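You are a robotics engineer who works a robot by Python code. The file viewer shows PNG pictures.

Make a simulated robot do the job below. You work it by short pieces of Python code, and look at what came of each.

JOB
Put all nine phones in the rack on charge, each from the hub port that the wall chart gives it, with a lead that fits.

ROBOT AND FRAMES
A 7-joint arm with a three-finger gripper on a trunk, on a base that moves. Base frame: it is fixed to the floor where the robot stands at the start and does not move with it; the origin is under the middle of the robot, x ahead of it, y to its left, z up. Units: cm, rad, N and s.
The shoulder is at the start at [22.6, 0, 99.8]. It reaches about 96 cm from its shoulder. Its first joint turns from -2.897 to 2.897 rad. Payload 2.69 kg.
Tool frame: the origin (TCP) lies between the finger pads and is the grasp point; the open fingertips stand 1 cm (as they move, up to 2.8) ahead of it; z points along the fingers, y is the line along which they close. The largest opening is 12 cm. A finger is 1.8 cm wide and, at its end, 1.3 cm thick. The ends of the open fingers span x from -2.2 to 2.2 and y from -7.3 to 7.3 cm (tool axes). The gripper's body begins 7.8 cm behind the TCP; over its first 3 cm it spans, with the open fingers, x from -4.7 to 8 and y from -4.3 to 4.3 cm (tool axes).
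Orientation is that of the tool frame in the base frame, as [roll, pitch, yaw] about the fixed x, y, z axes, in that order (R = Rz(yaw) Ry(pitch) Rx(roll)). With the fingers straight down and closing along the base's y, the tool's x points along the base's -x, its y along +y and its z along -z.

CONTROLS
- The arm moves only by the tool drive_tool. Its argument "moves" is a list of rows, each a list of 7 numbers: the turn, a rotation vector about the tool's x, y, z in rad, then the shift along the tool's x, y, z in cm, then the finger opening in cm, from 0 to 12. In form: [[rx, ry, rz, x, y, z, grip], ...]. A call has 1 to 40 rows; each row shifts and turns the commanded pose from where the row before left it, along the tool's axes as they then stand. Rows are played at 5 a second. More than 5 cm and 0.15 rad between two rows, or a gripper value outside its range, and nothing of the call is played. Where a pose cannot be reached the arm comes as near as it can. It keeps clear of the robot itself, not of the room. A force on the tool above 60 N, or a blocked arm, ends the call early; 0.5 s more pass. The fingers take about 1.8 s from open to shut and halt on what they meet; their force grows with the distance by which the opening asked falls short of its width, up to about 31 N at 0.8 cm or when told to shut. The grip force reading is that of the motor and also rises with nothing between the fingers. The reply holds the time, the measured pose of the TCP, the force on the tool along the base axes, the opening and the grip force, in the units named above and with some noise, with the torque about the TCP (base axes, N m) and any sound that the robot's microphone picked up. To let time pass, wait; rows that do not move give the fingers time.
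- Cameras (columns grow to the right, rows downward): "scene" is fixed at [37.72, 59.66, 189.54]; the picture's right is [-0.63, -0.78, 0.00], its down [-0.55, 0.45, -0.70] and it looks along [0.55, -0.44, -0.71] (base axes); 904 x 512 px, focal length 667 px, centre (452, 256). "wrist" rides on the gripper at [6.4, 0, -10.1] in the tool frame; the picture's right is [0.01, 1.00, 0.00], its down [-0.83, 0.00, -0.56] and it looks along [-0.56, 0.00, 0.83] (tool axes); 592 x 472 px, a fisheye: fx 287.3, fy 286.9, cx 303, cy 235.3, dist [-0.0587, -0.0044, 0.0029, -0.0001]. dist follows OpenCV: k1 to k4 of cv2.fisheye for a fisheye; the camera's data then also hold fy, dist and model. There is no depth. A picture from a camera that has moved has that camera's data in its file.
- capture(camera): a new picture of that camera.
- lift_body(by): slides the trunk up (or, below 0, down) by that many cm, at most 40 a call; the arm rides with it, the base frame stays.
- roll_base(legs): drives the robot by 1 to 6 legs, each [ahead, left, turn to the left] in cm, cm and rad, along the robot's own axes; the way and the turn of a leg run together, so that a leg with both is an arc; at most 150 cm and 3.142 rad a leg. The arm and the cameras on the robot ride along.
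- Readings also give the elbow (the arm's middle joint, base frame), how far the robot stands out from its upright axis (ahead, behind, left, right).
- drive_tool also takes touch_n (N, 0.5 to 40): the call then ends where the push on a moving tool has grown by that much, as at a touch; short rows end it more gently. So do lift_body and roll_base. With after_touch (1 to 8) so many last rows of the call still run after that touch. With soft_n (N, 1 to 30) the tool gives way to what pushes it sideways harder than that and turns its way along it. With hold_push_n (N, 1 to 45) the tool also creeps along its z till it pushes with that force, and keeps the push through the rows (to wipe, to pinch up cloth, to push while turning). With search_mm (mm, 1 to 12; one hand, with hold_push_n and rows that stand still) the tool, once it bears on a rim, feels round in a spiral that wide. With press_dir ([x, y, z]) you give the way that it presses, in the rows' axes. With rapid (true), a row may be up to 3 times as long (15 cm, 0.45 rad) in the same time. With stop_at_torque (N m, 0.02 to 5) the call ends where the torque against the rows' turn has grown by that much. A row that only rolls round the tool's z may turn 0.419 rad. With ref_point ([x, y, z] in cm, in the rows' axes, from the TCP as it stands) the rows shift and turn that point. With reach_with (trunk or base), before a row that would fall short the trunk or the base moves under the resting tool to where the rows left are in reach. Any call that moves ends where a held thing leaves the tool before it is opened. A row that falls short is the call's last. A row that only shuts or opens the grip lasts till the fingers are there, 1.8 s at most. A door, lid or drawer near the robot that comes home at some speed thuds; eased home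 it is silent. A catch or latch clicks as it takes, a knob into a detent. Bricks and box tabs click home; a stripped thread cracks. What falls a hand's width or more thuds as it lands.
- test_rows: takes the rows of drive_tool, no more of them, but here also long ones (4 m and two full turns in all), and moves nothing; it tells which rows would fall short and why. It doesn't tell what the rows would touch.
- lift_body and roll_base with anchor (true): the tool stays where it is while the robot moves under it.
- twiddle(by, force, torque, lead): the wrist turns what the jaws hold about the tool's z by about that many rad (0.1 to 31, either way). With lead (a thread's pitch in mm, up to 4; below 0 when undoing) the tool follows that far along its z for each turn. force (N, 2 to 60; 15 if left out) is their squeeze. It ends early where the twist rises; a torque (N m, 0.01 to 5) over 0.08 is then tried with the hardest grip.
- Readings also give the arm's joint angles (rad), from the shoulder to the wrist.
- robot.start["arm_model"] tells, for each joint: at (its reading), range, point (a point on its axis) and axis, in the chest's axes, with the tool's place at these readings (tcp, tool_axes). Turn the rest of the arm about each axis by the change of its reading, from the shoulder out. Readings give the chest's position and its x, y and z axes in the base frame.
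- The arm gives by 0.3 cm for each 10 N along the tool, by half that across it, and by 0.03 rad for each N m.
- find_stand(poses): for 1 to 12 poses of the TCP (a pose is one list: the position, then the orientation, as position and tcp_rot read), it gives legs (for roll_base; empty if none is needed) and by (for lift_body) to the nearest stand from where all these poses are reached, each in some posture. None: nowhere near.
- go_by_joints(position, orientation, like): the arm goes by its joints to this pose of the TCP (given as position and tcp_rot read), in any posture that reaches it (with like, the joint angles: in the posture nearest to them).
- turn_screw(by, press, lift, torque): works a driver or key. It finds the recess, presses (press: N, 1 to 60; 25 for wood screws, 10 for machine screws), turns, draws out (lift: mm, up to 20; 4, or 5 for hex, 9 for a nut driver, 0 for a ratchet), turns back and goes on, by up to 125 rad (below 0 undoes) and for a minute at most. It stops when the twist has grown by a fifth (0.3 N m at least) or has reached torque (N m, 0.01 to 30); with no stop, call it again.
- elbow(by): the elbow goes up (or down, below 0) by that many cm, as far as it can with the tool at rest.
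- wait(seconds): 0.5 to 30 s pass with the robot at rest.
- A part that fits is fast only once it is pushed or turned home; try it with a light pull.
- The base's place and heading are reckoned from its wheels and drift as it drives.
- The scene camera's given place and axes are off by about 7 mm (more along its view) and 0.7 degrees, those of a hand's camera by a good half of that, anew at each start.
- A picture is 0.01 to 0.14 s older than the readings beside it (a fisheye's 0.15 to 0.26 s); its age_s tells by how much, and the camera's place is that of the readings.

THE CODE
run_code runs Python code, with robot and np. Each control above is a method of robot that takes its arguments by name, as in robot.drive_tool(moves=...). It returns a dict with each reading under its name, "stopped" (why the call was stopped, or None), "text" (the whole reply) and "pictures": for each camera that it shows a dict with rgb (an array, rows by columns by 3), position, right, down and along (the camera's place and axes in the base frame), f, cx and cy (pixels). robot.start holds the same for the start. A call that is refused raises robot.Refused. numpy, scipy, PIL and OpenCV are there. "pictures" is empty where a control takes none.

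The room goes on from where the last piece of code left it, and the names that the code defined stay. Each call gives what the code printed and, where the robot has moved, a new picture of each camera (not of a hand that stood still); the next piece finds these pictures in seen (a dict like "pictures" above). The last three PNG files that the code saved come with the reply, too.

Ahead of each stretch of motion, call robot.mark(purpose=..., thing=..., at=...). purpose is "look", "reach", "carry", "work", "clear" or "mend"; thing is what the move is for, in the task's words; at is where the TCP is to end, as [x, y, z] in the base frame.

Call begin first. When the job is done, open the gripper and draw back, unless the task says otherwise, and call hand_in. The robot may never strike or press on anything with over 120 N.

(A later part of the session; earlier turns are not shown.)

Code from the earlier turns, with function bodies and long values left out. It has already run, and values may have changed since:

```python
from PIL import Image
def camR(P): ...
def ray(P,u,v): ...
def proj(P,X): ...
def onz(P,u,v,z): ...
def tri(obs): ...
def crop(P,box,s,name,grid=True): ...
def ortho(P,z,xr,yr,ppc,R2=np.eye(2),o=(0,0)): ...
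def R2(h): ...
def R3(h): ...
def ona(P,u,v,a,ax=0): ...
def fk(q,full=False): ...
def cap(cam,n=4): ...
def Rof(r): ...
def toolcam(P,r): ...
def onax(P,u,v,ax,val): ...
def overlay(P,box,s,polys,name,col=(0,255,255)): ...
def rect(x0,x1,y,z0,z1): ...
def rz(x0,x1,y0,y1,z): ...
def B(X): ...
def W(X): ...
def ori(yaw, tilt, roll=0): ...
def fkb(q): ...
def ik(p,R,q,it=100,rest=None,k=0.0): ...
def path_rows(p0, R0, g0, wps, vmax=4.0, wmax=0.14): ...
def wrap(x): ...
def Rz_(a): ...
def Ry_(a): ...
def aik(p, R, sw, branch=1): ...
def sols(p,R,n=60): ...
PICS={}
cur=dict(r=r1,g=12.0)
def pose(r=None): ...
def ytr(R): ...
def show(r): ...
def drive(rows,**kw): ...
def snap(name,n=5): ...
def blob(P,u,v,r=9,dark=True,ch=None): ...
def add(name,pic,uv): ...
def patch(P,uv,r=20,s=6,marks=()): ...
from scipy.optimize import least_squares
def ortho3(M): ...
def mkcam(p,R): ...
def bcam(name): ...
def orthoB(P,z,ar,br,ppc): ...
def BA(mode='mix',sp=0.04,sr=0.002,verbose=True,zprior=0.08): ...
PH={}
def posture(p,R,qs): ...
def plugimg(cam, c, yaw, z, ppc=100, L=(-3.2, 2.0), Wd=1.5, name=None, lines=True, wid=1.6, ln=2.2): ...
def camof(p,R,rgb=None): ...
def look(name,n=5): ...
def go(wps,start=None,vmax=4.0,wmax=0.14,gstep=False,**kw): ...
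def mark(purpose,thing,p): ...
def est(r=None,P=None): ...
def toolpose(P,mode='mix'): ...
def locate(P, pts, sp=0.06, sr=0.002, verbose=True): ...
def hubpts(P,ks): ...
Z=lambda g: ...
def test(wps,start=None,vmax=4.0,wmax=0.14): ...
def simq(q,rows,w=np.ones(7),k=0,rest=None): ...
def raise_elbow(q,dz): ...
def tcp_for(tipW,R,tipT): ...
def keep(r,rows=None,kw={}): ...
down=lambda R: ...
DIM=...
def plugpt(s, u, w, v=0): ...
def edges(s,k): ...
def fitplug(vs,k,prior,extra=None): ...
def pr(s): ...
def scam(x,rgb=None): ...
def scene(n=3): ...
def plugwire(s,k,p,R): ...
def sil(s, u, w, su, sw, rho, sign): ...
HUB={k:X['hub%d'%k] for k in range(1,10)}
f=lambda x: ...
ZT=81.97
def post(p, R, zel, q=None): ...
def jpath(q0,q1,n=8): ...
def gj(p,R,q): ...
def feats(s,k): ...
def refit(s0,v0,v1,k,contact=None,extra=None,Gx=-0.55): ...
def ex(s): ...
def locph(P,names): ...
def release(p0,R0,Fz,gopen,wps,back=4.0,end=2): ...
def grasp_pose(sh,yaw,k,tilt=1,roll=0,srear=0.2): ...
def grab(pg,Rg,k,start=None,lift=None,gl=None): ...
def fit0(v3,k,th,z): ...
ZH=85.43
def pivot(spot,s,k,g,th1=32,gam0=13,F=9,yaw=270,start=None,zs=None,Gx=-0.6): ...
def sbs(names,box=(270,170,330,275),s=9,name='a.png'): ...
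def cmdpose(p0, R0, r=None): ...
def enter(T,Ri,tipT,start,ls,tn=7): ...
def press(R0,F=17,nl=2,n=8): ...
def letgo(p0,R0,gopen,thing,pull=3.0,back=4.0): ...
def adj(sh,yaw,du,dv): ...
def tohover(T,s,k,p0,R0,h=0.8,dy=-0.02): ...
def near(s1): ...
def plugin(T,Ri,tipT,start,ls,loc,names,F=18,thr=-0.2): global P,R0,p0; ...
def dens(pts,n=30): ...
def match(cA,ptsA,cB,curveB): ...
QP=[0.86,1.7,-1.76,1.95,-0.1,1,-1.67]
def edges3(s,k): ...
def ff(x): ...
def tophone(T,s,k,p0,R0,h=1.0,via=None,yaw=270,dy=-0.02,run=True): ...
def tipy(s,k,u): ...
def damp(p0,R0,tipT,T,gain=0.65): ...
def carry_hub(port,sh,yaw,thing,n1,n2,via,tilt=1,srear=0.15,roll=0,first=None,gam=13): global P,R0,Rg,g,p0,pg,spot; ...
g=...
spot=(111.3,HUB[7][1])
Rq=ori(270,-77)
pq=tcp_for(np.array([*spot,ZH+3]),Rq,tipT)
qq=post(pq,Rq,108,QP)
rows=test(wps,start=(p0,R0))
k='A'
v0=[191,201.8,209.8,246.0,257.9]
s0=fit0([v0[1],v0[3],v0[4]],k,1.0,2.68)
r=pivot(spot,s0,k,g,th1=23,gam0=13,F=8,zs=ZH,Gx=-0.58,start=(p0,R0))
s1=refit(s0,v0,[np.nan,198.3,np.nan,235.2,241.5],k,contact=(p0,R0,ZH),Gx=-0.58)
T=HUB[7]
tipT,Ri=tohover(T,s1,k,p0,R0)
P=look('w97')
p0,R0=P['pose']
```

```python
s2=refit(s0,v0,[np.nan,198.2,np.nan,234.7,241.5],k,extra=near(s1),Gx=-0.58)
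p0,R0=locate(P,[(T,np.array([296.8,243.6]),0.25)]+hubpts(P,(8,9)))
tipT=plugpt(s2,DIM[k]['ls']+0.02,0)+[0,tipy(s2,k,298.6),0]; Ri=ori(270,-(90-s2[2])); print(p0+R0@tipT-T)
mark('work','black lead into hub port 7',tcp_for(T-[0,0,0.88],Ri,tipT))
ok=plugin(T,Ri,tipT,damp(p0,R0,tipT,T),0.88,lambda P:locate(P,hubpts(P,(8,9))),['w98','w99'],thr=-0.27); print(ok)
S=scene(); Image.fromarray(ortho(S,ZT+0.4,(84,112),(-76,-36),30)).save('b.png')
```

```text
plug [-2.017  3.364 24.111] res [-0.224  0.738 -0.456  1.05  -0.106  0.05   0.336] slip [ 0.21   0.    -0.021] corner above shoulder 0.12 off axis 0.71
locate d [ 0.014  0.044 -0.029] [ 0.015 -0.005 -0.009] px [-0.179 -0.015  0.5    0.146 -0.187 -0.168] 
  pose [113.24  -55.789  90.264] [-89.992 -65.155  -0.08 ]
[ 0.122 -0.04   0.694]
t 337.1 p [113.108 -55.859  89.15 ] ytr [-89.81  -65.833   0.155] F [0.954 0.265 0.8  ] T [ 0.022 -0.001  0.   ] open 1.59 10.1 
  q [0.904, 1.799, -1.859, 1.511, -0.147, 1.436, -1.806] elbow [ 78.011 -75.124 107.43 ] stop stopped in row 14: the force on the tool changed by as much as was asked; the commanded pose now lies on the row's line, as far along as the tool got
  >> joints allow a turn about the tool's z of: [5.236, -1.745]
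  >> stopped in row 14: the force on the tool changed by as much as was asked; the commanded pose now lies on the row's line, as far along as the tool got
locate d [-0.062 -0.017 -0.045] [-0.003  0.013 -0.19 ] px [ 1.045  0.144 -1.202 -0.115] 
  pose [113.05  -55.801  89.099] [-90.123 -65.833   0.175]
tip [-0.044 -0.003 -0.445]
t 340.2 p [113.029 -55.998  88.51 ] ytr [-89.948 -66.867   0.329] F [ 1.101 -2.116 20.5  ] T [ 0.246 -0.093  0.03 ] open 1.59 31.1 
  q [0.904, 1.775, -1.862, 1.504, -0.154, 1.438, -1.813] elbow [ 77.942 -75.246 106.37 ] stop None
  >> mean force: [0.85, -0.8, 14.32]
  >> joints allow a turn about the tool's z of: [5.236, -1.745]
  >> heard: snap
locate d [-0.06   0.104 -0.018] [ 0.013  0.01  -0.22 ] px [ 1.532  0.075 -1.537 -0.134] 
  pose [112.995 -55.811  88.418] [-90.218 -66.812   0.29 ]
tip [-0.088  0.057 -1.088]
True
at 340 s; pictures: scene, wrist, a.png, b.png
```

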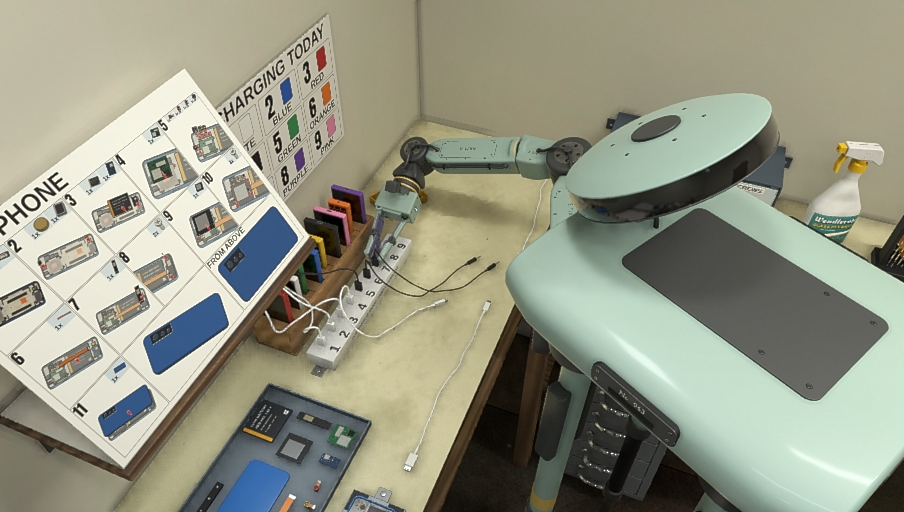

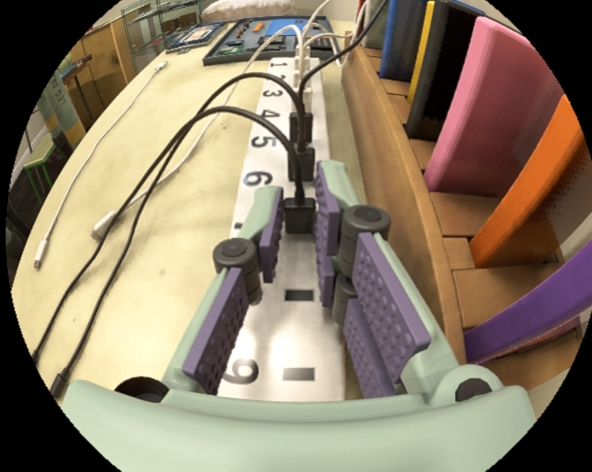

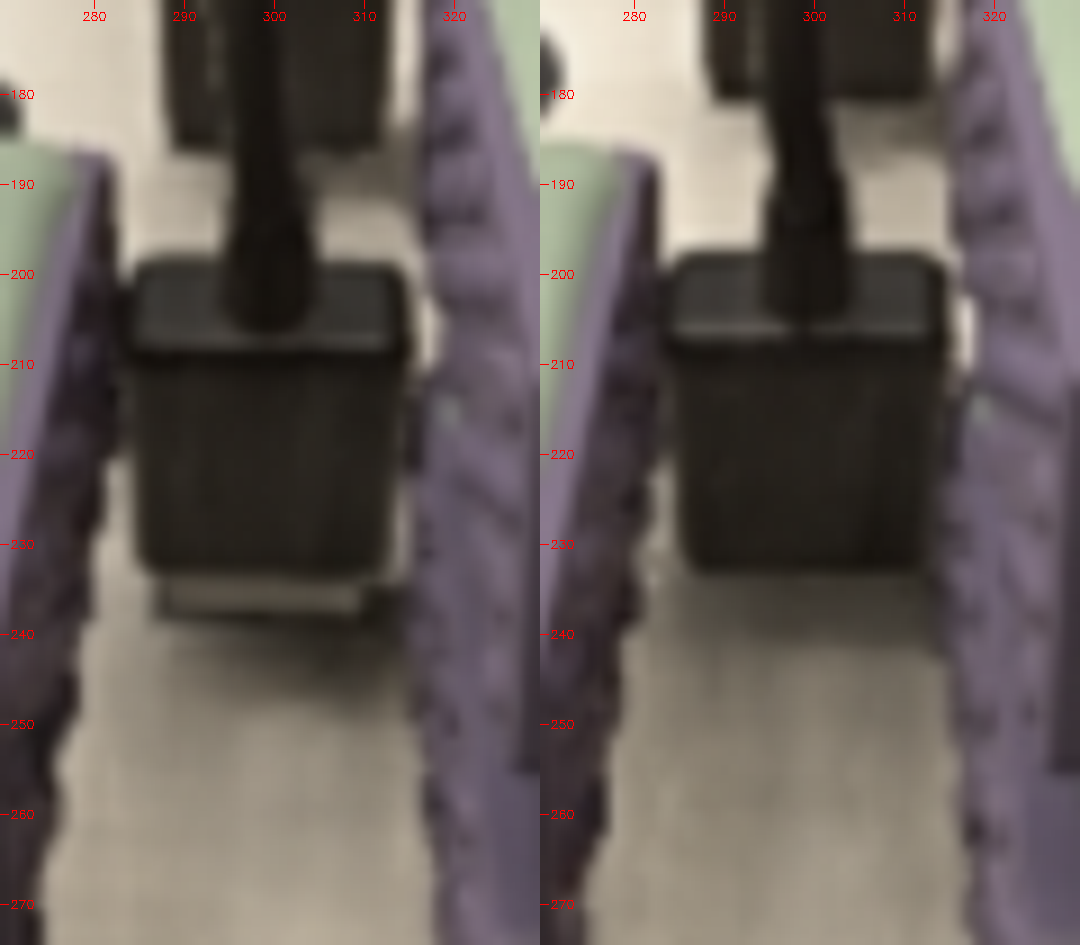

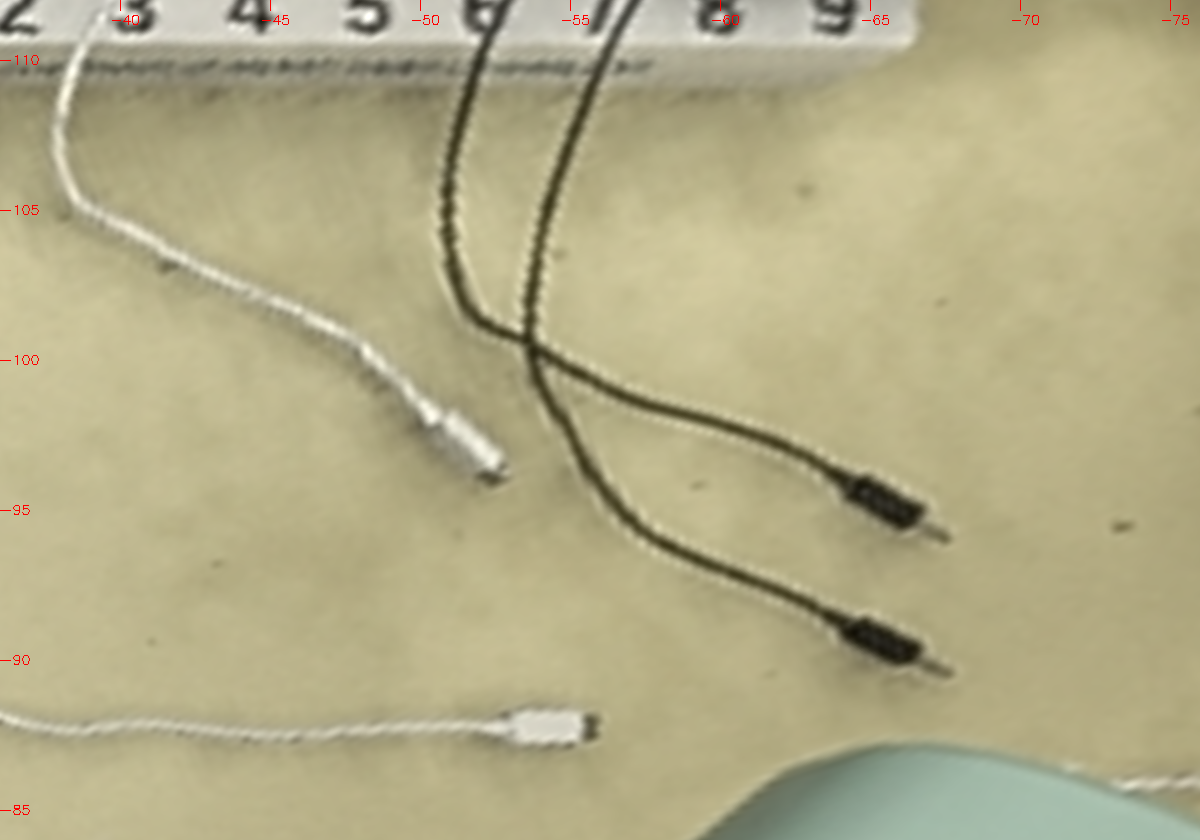

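```python
k='B'; sh=(90.15,-66.35); yaw=246.3
pg,Rg=grasp_pose(sh,yaw,k,tilt=1); ph=pg+[0,0,3]
mark('work','black lead in port 7: light pull',p0)
end,Re=letgo(p0,R0,2.6,'black lead in port 7',pull=4)
wps=[(np.array([106,-63,95.]),ori(265,-42),2.2),(ph+[2,0,3],ori(yaw+4,-4),2),(ph,Rg,2,1.3)]
rows=test(wps,start=(end,Re)); t=robot.test_rows(moves=rows)['text']
if 'every row' in t:
    mark('reach','barrel end of the port 7 lead',ph)
    drive(rows+[Z(2)]*2)
    P=look('w100'); plugimg(P['cam'],sh,yaw,ZT+0.4,name='a.png',wid=0.76,ln=2.27); print(P['pose'][0])
```

```text
t 341.3 p [113.144 -55.937  88.58 ] ytr [-89.95  -65.718   0.038] F [ 0.219 -1.847 -3.   ] T [-0.146 -0.055  0.   ] open 1.59 31.1 
  q [0.908, 1.785, -1.855, 1.517, -0.164, 1.429, -1.801] elbow [ 78.226 -75.13  106.71 ] stop None
  >> mean force: [1.08, -0.79, -2.28]
  >> joints allow a turn about the tool's z of: [5.236, -1.745]
pull -3.0
t 342.8 p [113.031 -59.446  90.87 ] ytr [-89.95  -65.718   0.038] F [-0.235 -0.212  0.   ] T [ 0.004 -0.014  0.   ] open 2.61 0.1 
  q [0.908, 1.799, -1.845, 1.408, -0.152, 1.541, -1.806] elbow [ 77.92 -74.98 107.78] stop None
  >> joints allow a turn about the tool's z of: [5.236, -1.745]
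13 rows; own ik [ 1.616  2.164 -1.409  2.359 -1.047  1.274 -0.955] [ 56.536 -67.547 120.373] | every row is in reach
t 346.5 p [ 91.26  -64.236  87.88 ] ytr [-113.178    1.719    0.263] F [-0.235 -0.212  0.   ] T [-0.008  0.027  0.01 ] open 2.04 0.1 
  q [1.552, 1.887, -1.326, 2.365, -1.203, 1.525, -0.833] elbow [ 56.366 -72.299 112.27 ] stop None
  >> mean force: [-0.15, 0.45, -0.28]
  >> joints allow a turn about the tool's z of: [0.349, -2.269]
[ 91.217 -64.245  87.891]
at 347 s; pictures: scene, wrist, a.png
```

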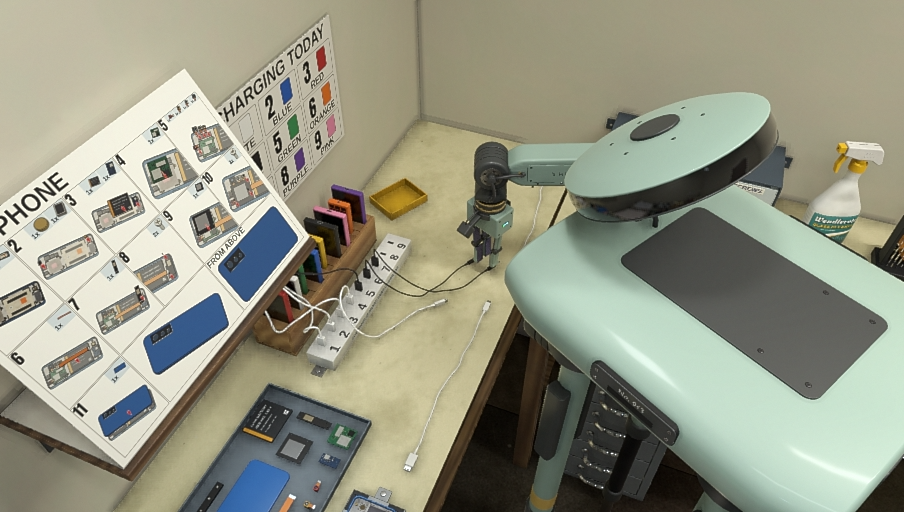

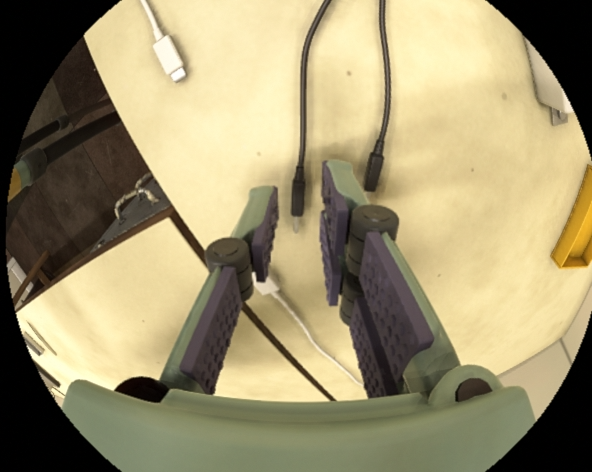

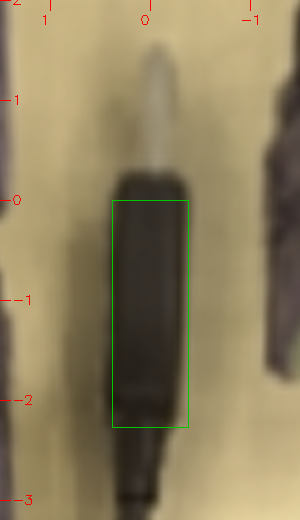

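```python
sh=adj(sh,yaw,0.12,-0.02); yaw-=2.7
pg,Rg=grasp_pose(sh,yaw,k,tilt=1,srear=0.22)
mark('reach','barrel end of the port 7 lead',pg)
r=grab(pg,Rg,k,start=P['pose']); g=cur['g']
P=look('w101'); p0,R0=P['pose']; print(p0)
spot=(104.3,-61.5); Rq=ori(270,-77); tipT=plugpt([-2.55,2.55,1],DIM['B']['ls'],0)
pq=tcp_for(np.array([*spot,ZT+3.3]),Rq,tipT); qq=post(pq,Rq,107,QP); print(pq,qq)
wps=[(pg+[0.1,0,2],Rg,g,1.2),(pg+[4,0,8.5],ori(yaw+8,-12),g,2.6)]
rows=test(wps,start=(p0,R0)); q=cur['r']['joint angles']
for p_,R_ in path_rows(p0,R0,g,wps)[1]: q=ik(p_,R_,q)[0]
jpath(q,qq); sbs(['w101'],(275,175,325,280),9)
```

```text
t 349.0 p [ 91.224 -64.158  84.73 ] ytr [-116.683    1.375   -0.091] F [ 1.654 -0.936  2.8  ] T [ 0.026 -0.095  0.   ] open 0.8 24.1 
  q [1.532, 1.866, -1.421, 2.386, -1.274, 1.475, -0.754] elbow [ 57.02  -72.646 111.22 ] stop None
  >> mean force: [0.9, 0.58, 3.41]
  >> joints allow a turn about the tool's z of: [0.698, -2.269]
[ 91.252 -64.173  84.672]
[104.3   -63.115  89.721] [ 1.08   1.812 -1.973  1.493  0.006  1.672 -1.977]
5 rows; own ik [ 1.474  1.828 -1.234  2.137 -0.992  1.595 -1.011] [ 58.339 -73.575 110.049] | every row is in reach
    [ 95.211 -64.181  93.208] [-108.  -12.    0.] wrist [ 94. -69. 116.] elb [ 58. -74. 110.]
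    [ 95.591 -63.004  92.114] [-103.  -20.   -6.] wrist [ 96. -71. 114.] elb [ 60. -74. 110.]
    [ 96.149 -62.016  91.393] [-98. -30.  -9.] wrist [ 98. -74. 112.] elb [ 62. -75. 109.]
    [ 96.934 -61.3    90.951] [-93. -39. -11.] wrist [100. -76. 109.] elb [ 63. -75. 109.]
    [ 97.97  -60.915  90.685] [-90. -49. -11.] wrist [101. -78. 106.] elb [ 65. -75. 109.]
    [ 99.257 -60.897  90.5  ] [-87. -57.  -9.] wrist [102. -80. 103.] elb [ 67. -76. 108.]
    [100.771 -61.261  90.311] [-87. -65.  -7.] wrist [103. -82. 100.] elb [ 68. -76. 108.]
    [102.471 -62.005  90.06 ] [-88. -71.  -4.] wrist [104. -84.  98.] elb [ 70. -76. 107.]
    [104.3   -63.115  89.721] [-90. -77.   0.] wrist [104. -86.  95.] elb [ 72. -76. 107.]
at 349 s; pictures: scene, wrist, a.png
```

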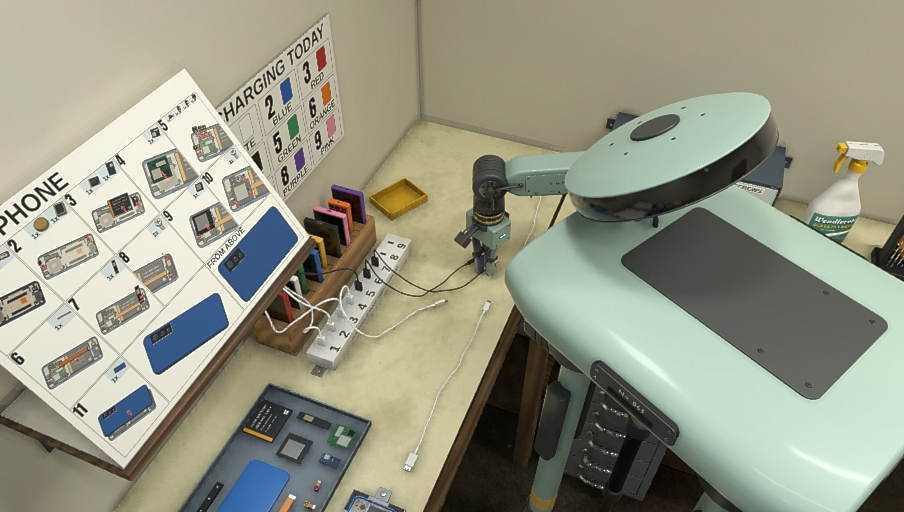

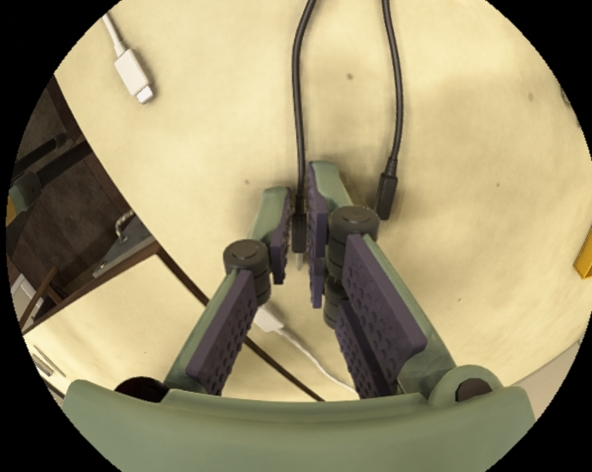

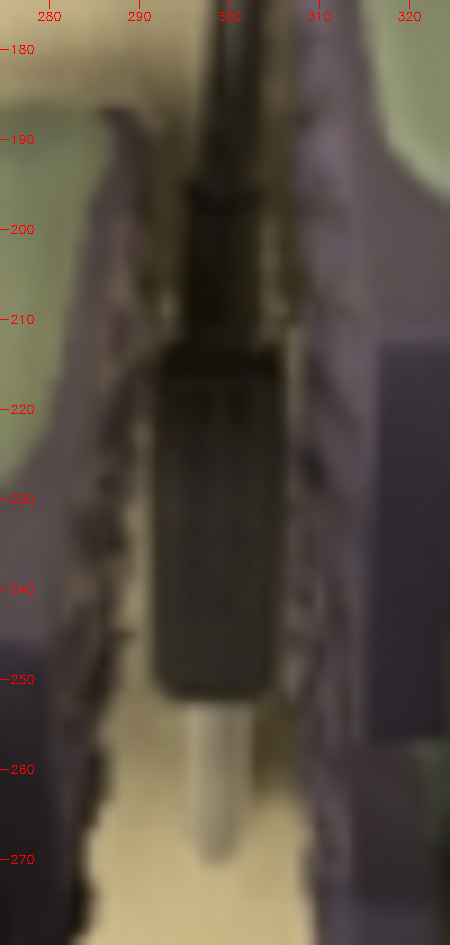

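```python
mark('carry','barrel end of the port 7 lead',pq)
r=drive(rows)
if not r['stopped']: gj(pq,Rq,qq)
P=look('w102'); sbs(['w101','w102'],(275,175,325,280),9); print(P['pose'][0])
```

```text
t 350.5 p [ 95.178 -64.155  93.37 ] ytr [-108.239  -12.089   -0.089] F [ 0.22   0.795 -0.2  ] T [ 0.012 -0.019  0.02 ] open 0.8 24.1 
  q [1.473, 1.817, -1.239, 2.14, -0.998, 1.597, -1.011] elbow [ 58.123 -73.844 110.16 ] stop None
  >> joints allow a turn about the tool's z of: [0.524, -2.094]
t 352.5 p [104.298 -63.042  89.76 ] ytr [-89.944 -77.178   0.122] F [-0.606 -0.462  0.2  ] T [-0.022  0.001  0.04 ] open 0.8 23.5 
  q [1.107, 1.742, -1.894, 1.496, -0.066, 1.672, -1.911] elbow [ 71.017 -76.498 105.33 ] stop None
[104.281 -62.995  89.705]
at 353 s; pictures: scene, wrist, a.png
```

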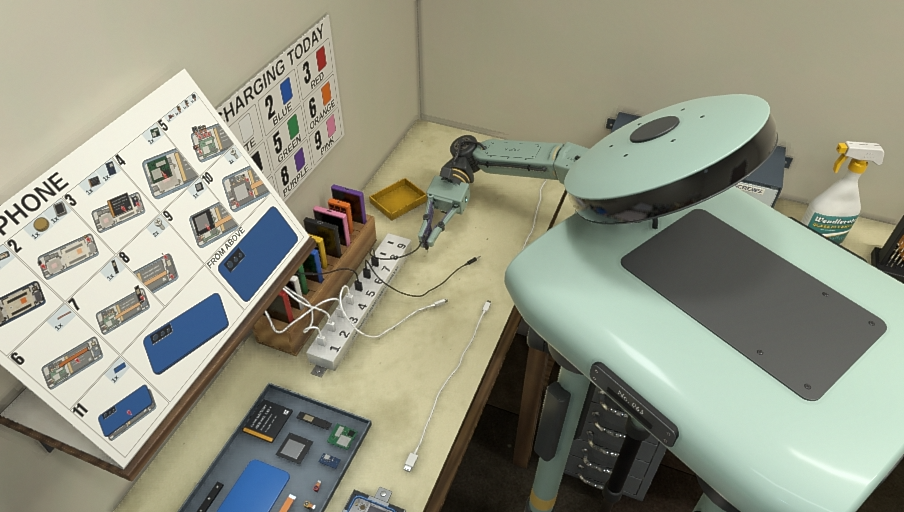

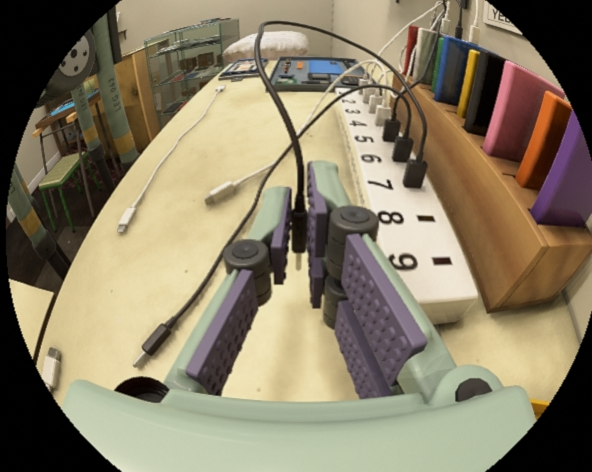

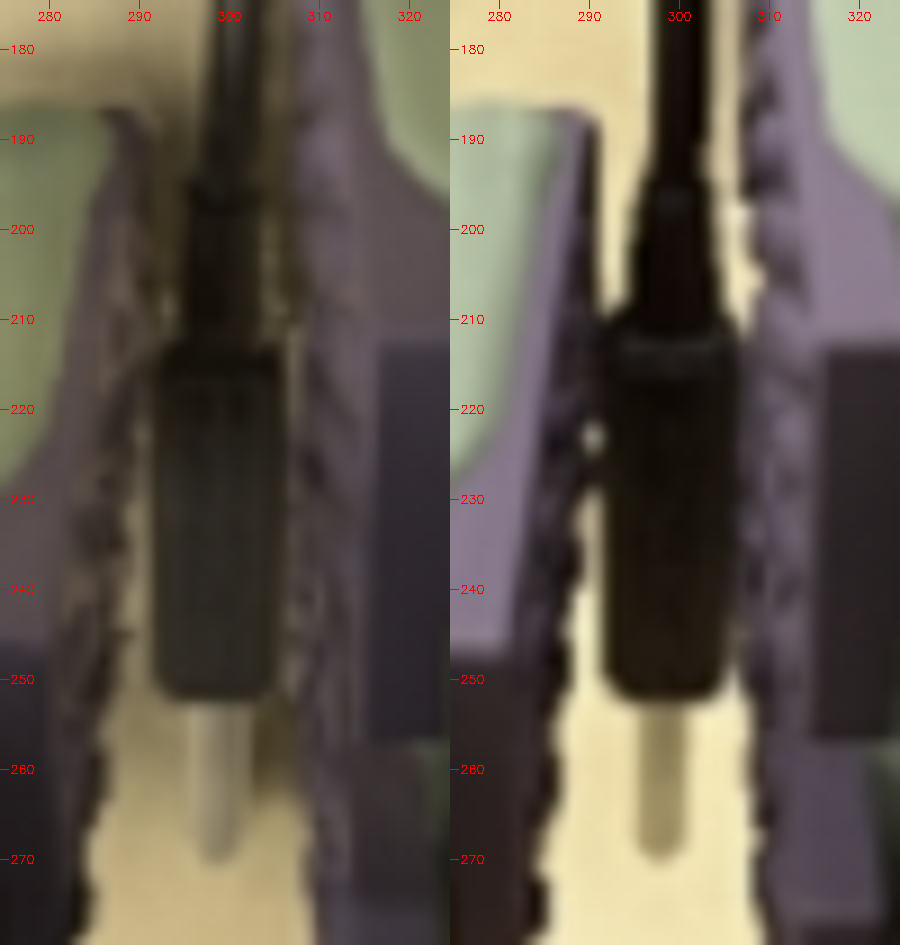

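```python
v0=[196.8,210,216.3,252.6,270.6]
o=least_squares(lambda x:(feats([x[0],2.43,1.3],'B')-v0)[2:],[-2.6]); print(o.x,o.fun); s0=np.array([o.x[0],2.43,1.3])
p0,R0=locate(P,hubpts(P,(8,9))); tipT=plugpt(s0,DIM[k]['ls'],0)
mark('work','barrel plug: stand it up in the grip',tcp_for(np.array([*spot,ZT]),ori(270,-64),tipT))
r=pivot(spot,s0,k,g,th1=26,gam0=14,F=12,zs=ZT,Gx=-0.68,start=(p0,R0))
P=look('w103'); p0,R0=locate(P,hubpts(P,(8,9))); sbs(['w102','w103'],(275,175,325,280),9)
```

```text
[-2.663] [ 0.25   0.025 -0.364]
locate d [0.007 0.022 0.008] [-0.006 -0.006  0.012] px [-0.009  0.086  0.012 -0.098] 
  pose [104.288 -62.974  89.712] [-89.885 -77.091   0.137]
t 353.5 p [104.294 -62.948  86.96 ] ytr [-89.988 -76.093  -0.339] F [ 1.166  0.03  -0.2  ] T [ 0.004 -0.014 -0.01 ] open 0.8 23.5 
  q [1.094, 1.71, -1.927, 1.487, -0.11, 1.651, -1.937] elbow [ 71.268 -76.766 104.14 ] stop None
  >> joints allow a turn about the tool's z of: [5.411, -1.745]
t 356.7 p [104.237 -63.536  86.8  ] ytr [-89.993 -64.804   0.356] F [-1.107  3.729 13.3  ] T [ 0.408  0.01  -0.02 ] open 0.86 23.9 
  q [1.112, 1.796, -1.904, 1.546, -0.218, 1.567, -1.929] elbow [ 70.868 -76.092 106.93 ] stop None
  >> mean force: [-2.83, 3.71, 14.8]
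  >> joints allow a turn about the tool's z of: [5.236, -1.745]
locate d [-0.001  0.066  0.029] [-0.001 -0.016  0.033] px [-0.007  0.065  0.004 -0.12 ] 
  pose [104.235 -63.351  86.743] [-89.921 -64.801   0.379]
at 357 s; pictures: scene, wrist, a.png
```

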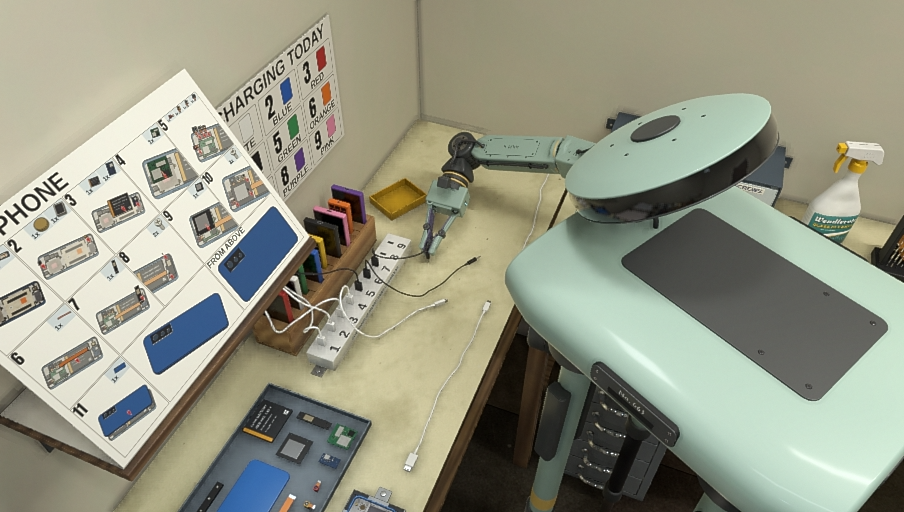

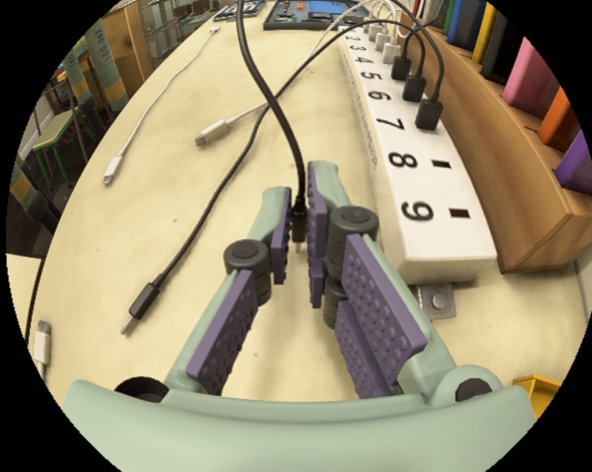

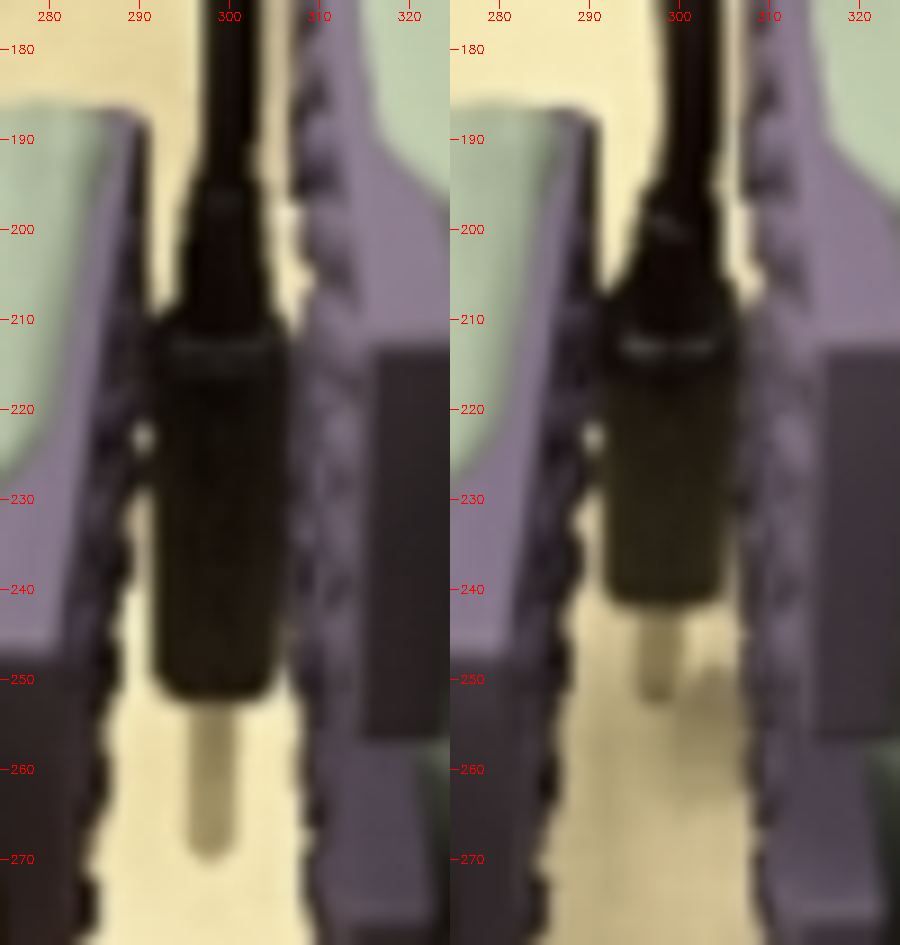

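```python
s1=refit(s0,v0,[199.8,np.nan,216,242.3,253],k,contact=(p0,R0,ZT),Gx=-0.68)
T=PH['yellow']
mark('carry','port 7 lead to the yellow phone',tcp_for(T,ori(270,-(90-s1[2])),plugpt(s1,1.4,0)))
tipT,Ri=tophone(T,s1,k,p0,R0,h=0.9,via=[np.array([107,-59.5,95.]),np.array([113.5,-53,101.5]),np.array([119.5,-47.5,101.])])
P=look('w104'); p0,R0=P['pose']; print(p0+R0@tipT-T,proj(P['cam'],T))
overlay(P['cam'],(240,170,380,410),5,[[PH[n]] for n in PH]+plugwire(s1,k,p0,R0),'b.png'); sbs(['w103','w104'],(275,175,325,280),9)
```

```text
plug [-2.305  3.017 21.337] res [ 0.176  0.248 -0.653  0.44   1.113 -0.449 -0.47 ] slip [ 0.223  0.    -0.09 ] corner above shoulder 0.22 off axis 0.28
18 every row is in reach [ 0.629  1.949 -1.768  1.277  0.051  1.466 -1.602]
t 360.9 p [122.814 -47.942 102.38 ] ytr [-90.305 -67.505  -0.649] F [ 0.772 -0.666  0.4  ] T [0.014 0.004 0.01 ] open 0.86 23.8 
  q [0.637, 1.864, -1.658, 1.281, -0.091, 1.459, -1.51] elbow [ 86.658 -70.847 110.41 ] stop None
  >> mean force: [0.16, 0.06, -0.31]
  >> joints allow a turn about the tool's z of: [4.712, -1.92]
[ 0.158 -0.003  0.493] [296.488 255.748]
at 361 s; pictures: scene, wrist, b.png, a.png
```

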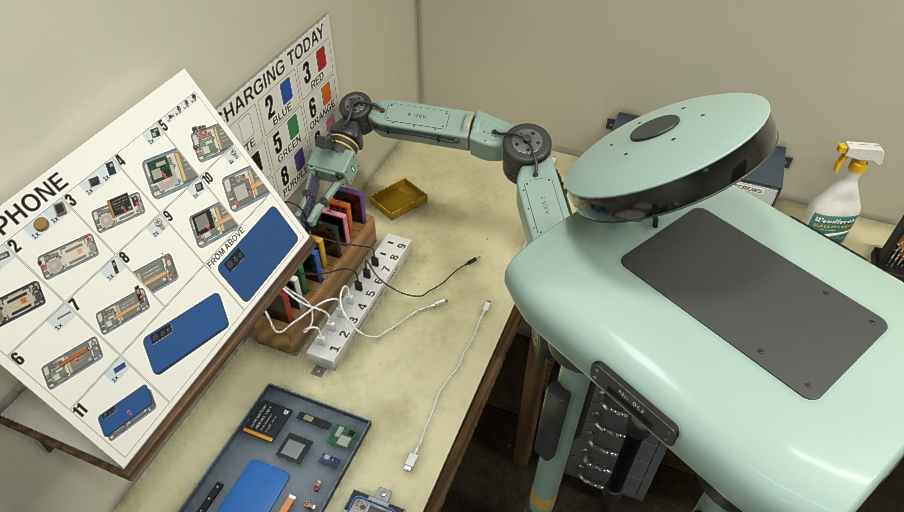

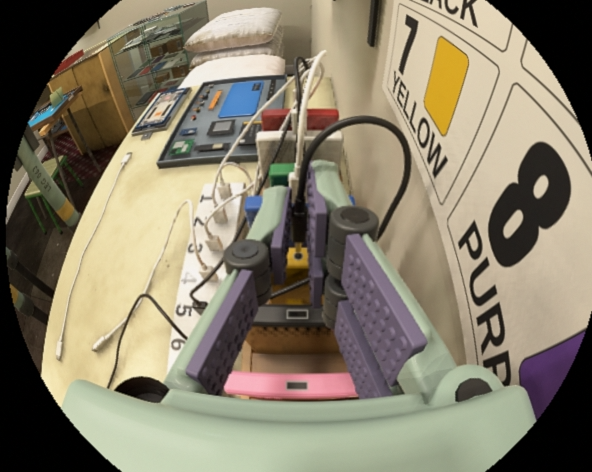

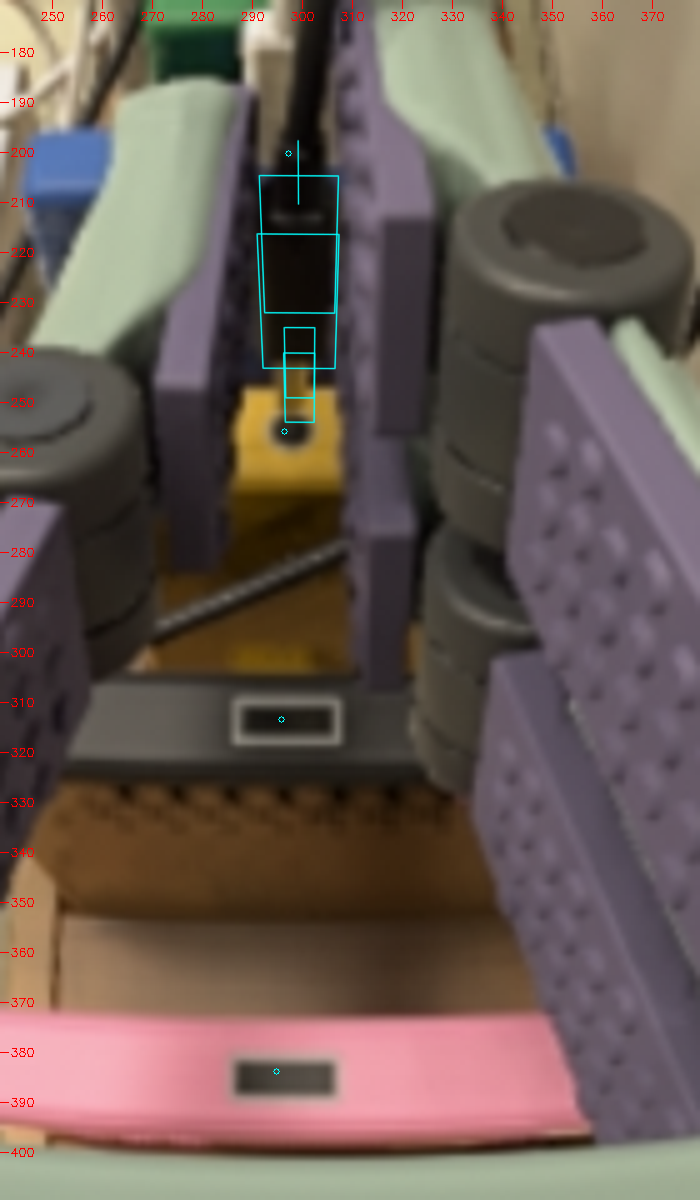

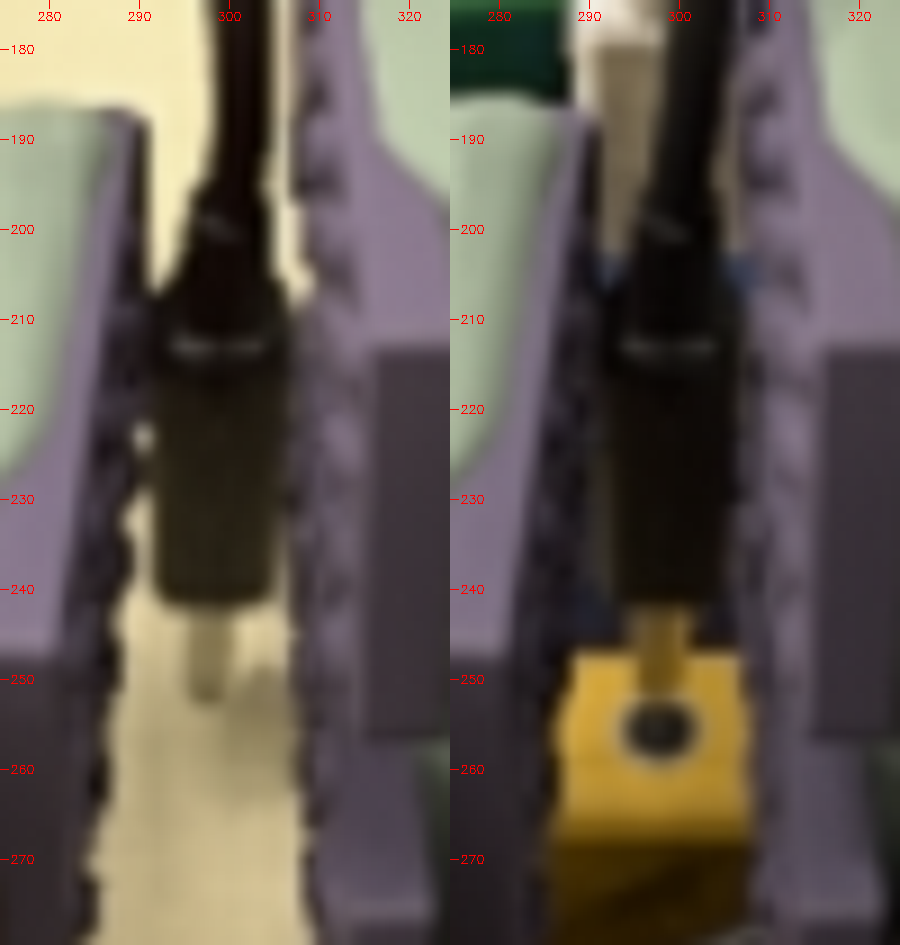

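```python
s2=refit(s0,v0,[200,np.nan,216,242.0,252.6],k,extra=near(s1),Gx=-0.68)
p0,R0=locate(P,[(T,np.array([297.8,255.7]),0.2),(PH['black'],np.array([296.9,313.7]),0.4),(PH['pink'],blob(P,296.5,385,14),0.6)],sp=0.1)
tipT=plugpt(s2,DIM[k]['ls'],0)+[0,tipy(s2,k,297.9),0]; Ri=ori(270,-(90-s2[2])); print(tipT,p0+R0@tipT-T)
mark('work','port 7 lead into the yellow phone',tcp_for(T-[0,0,1.4],Ri,tipT))
enter(T,Ri,tipT,damp(p0,R0,tipT,T),1.4,tn=6)
P=look('w105'); p0,R0=locph(P,['pink']); print(p0+R0@tipT-T); sbs(['w104','w105'],(275,175,325,280),9)
```

```text
plug [-2.304  3.043 21.792] res [ 0.108  0.321 -0.502  0.342  1.086 -0.392 -0.075  0.223] slip [ 0.217  0.    -0.078] corner above shoulder 0.23 off axis 0.31
locate d [-0.071  0.052 -0.092] [-0.001  0.012  0.043] px [-0.105  0.041  0.225  0.03   0.178 -0.478] 
  pose [122.7   -47.825 102.399] [-90.216 -67.477  -0.624]
[-3.626 -0.085  3.571] [0.019 0.085 0.412]
t 364.8 p [122.767 -47.984 100.89 ] ytr [-90.169 -68.698   0.096] F [-0.015  0.583  0.8  ] T [ 0.001  0.022 -0.03 ] open 0.86 23.9 
  q [0.646, 1.84, -1.67, 1.297, -0.087, 1.443, -1.545] elbow [ 86.537 -71.284 109.37 ] stop stopped in row 17: the force on the tool changed by as much as was asked; the commanded pose now lies on the row's line, as far along as the tool got
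  >> joints allow a turn about the tool's z of: [4.887, -1.92]
  >> stopped in row 17: the force on the tool changed by as much as was asked; the commanded pose now lies on the row's line, as far along as the tool got
locate d [-0.066  0.028  0.004] [ 0.002  0.004 -0.008] px [-0.024 -0.012] 
  pose [122.637 -47.922 100.89 ] [-90.228 -68.7     0.103]
[ 0.017  0.088 -1.057]
at 365 s; pictures: scene, wrist, a.png
```

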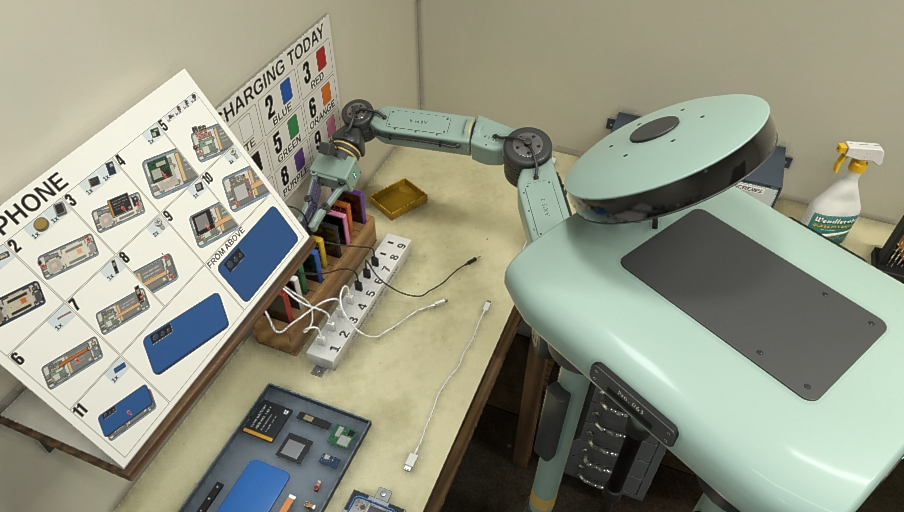

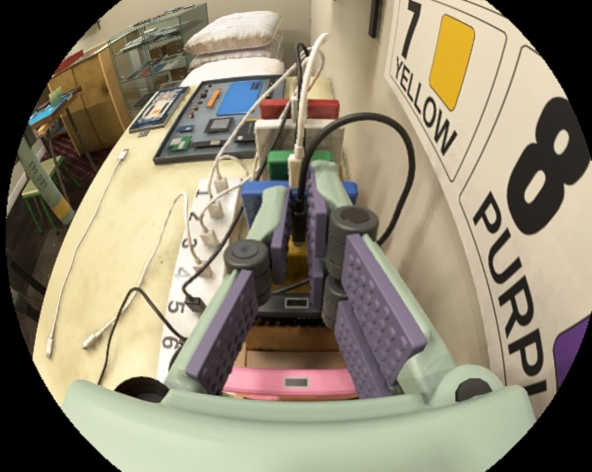

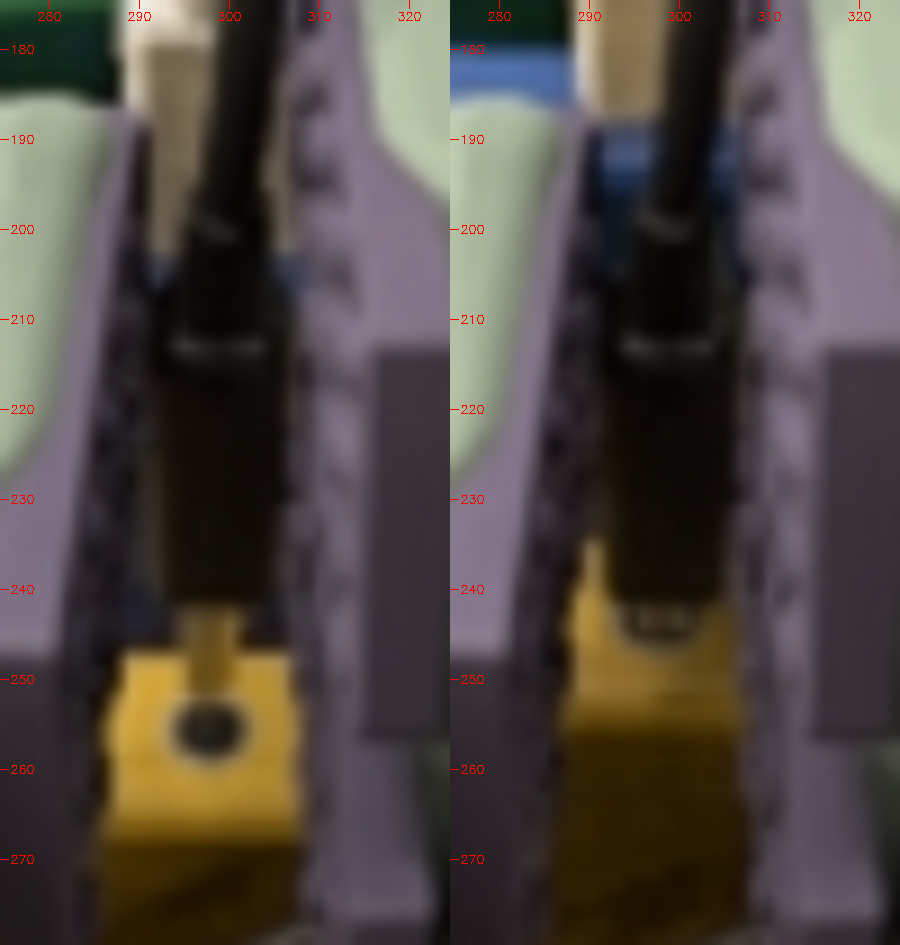

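```python
g=cur['g']; r=drive([Z(g)]*9,hold_push_n=16,press_dir=down(R0))
P=look('w106'); p0,R0=locph(P,['pink']); print(p0+R0@tipT-T); sbs(['w105','w106'],(275,175,325,280),9)
c=(96.6,-52.3)
Image.fromarray(np.hstack([plugimg(PICS[n]['cam'],c,230,ZT+0.6,wid=1.19,ln=2.22,Wd=1.6,ppc=90) for n in ('w71','w69','w81','w103')]+[plugimg(scene(),c,230,ZT+0.6,wid=1.19,ln=2.22,Wd=1.6,ppc=90)])).save('b.png')
crop(PICS['w71'],(100,180,180,270),9,'c.png')
```

```text
t 366.8 p [122.583 -48.006 100.37 ] ytr [-90.218 -69.276   0.458] F [-0.841 -0.673 15.9  ] T [0.265 0.022 0.01 ] open 0.82 23.6 
  q [0.648, 1.82, -1.67, 1.3, -0.093, 1.438, -1.557] elbow [ 86.483 -71.461 108.7  ] stop None
  >> mean force: [-0.4, -0.24, 11.86]
  >> joints allow a turn about the tool's z of: [4.887, -1.92]
  >> heard: snap
locate d [-0.082  0.072  0.007] [ 0.003  0.004 -0.01 ] px [-0.027 -0.027] 
  pose [122.578 -47.921 100.382] [-90.244 -69.342   0.463]
[-0.012  0.142 -1.542]
at 367 s; pictures: scene, wrist, a.png, b.png, c.png
```

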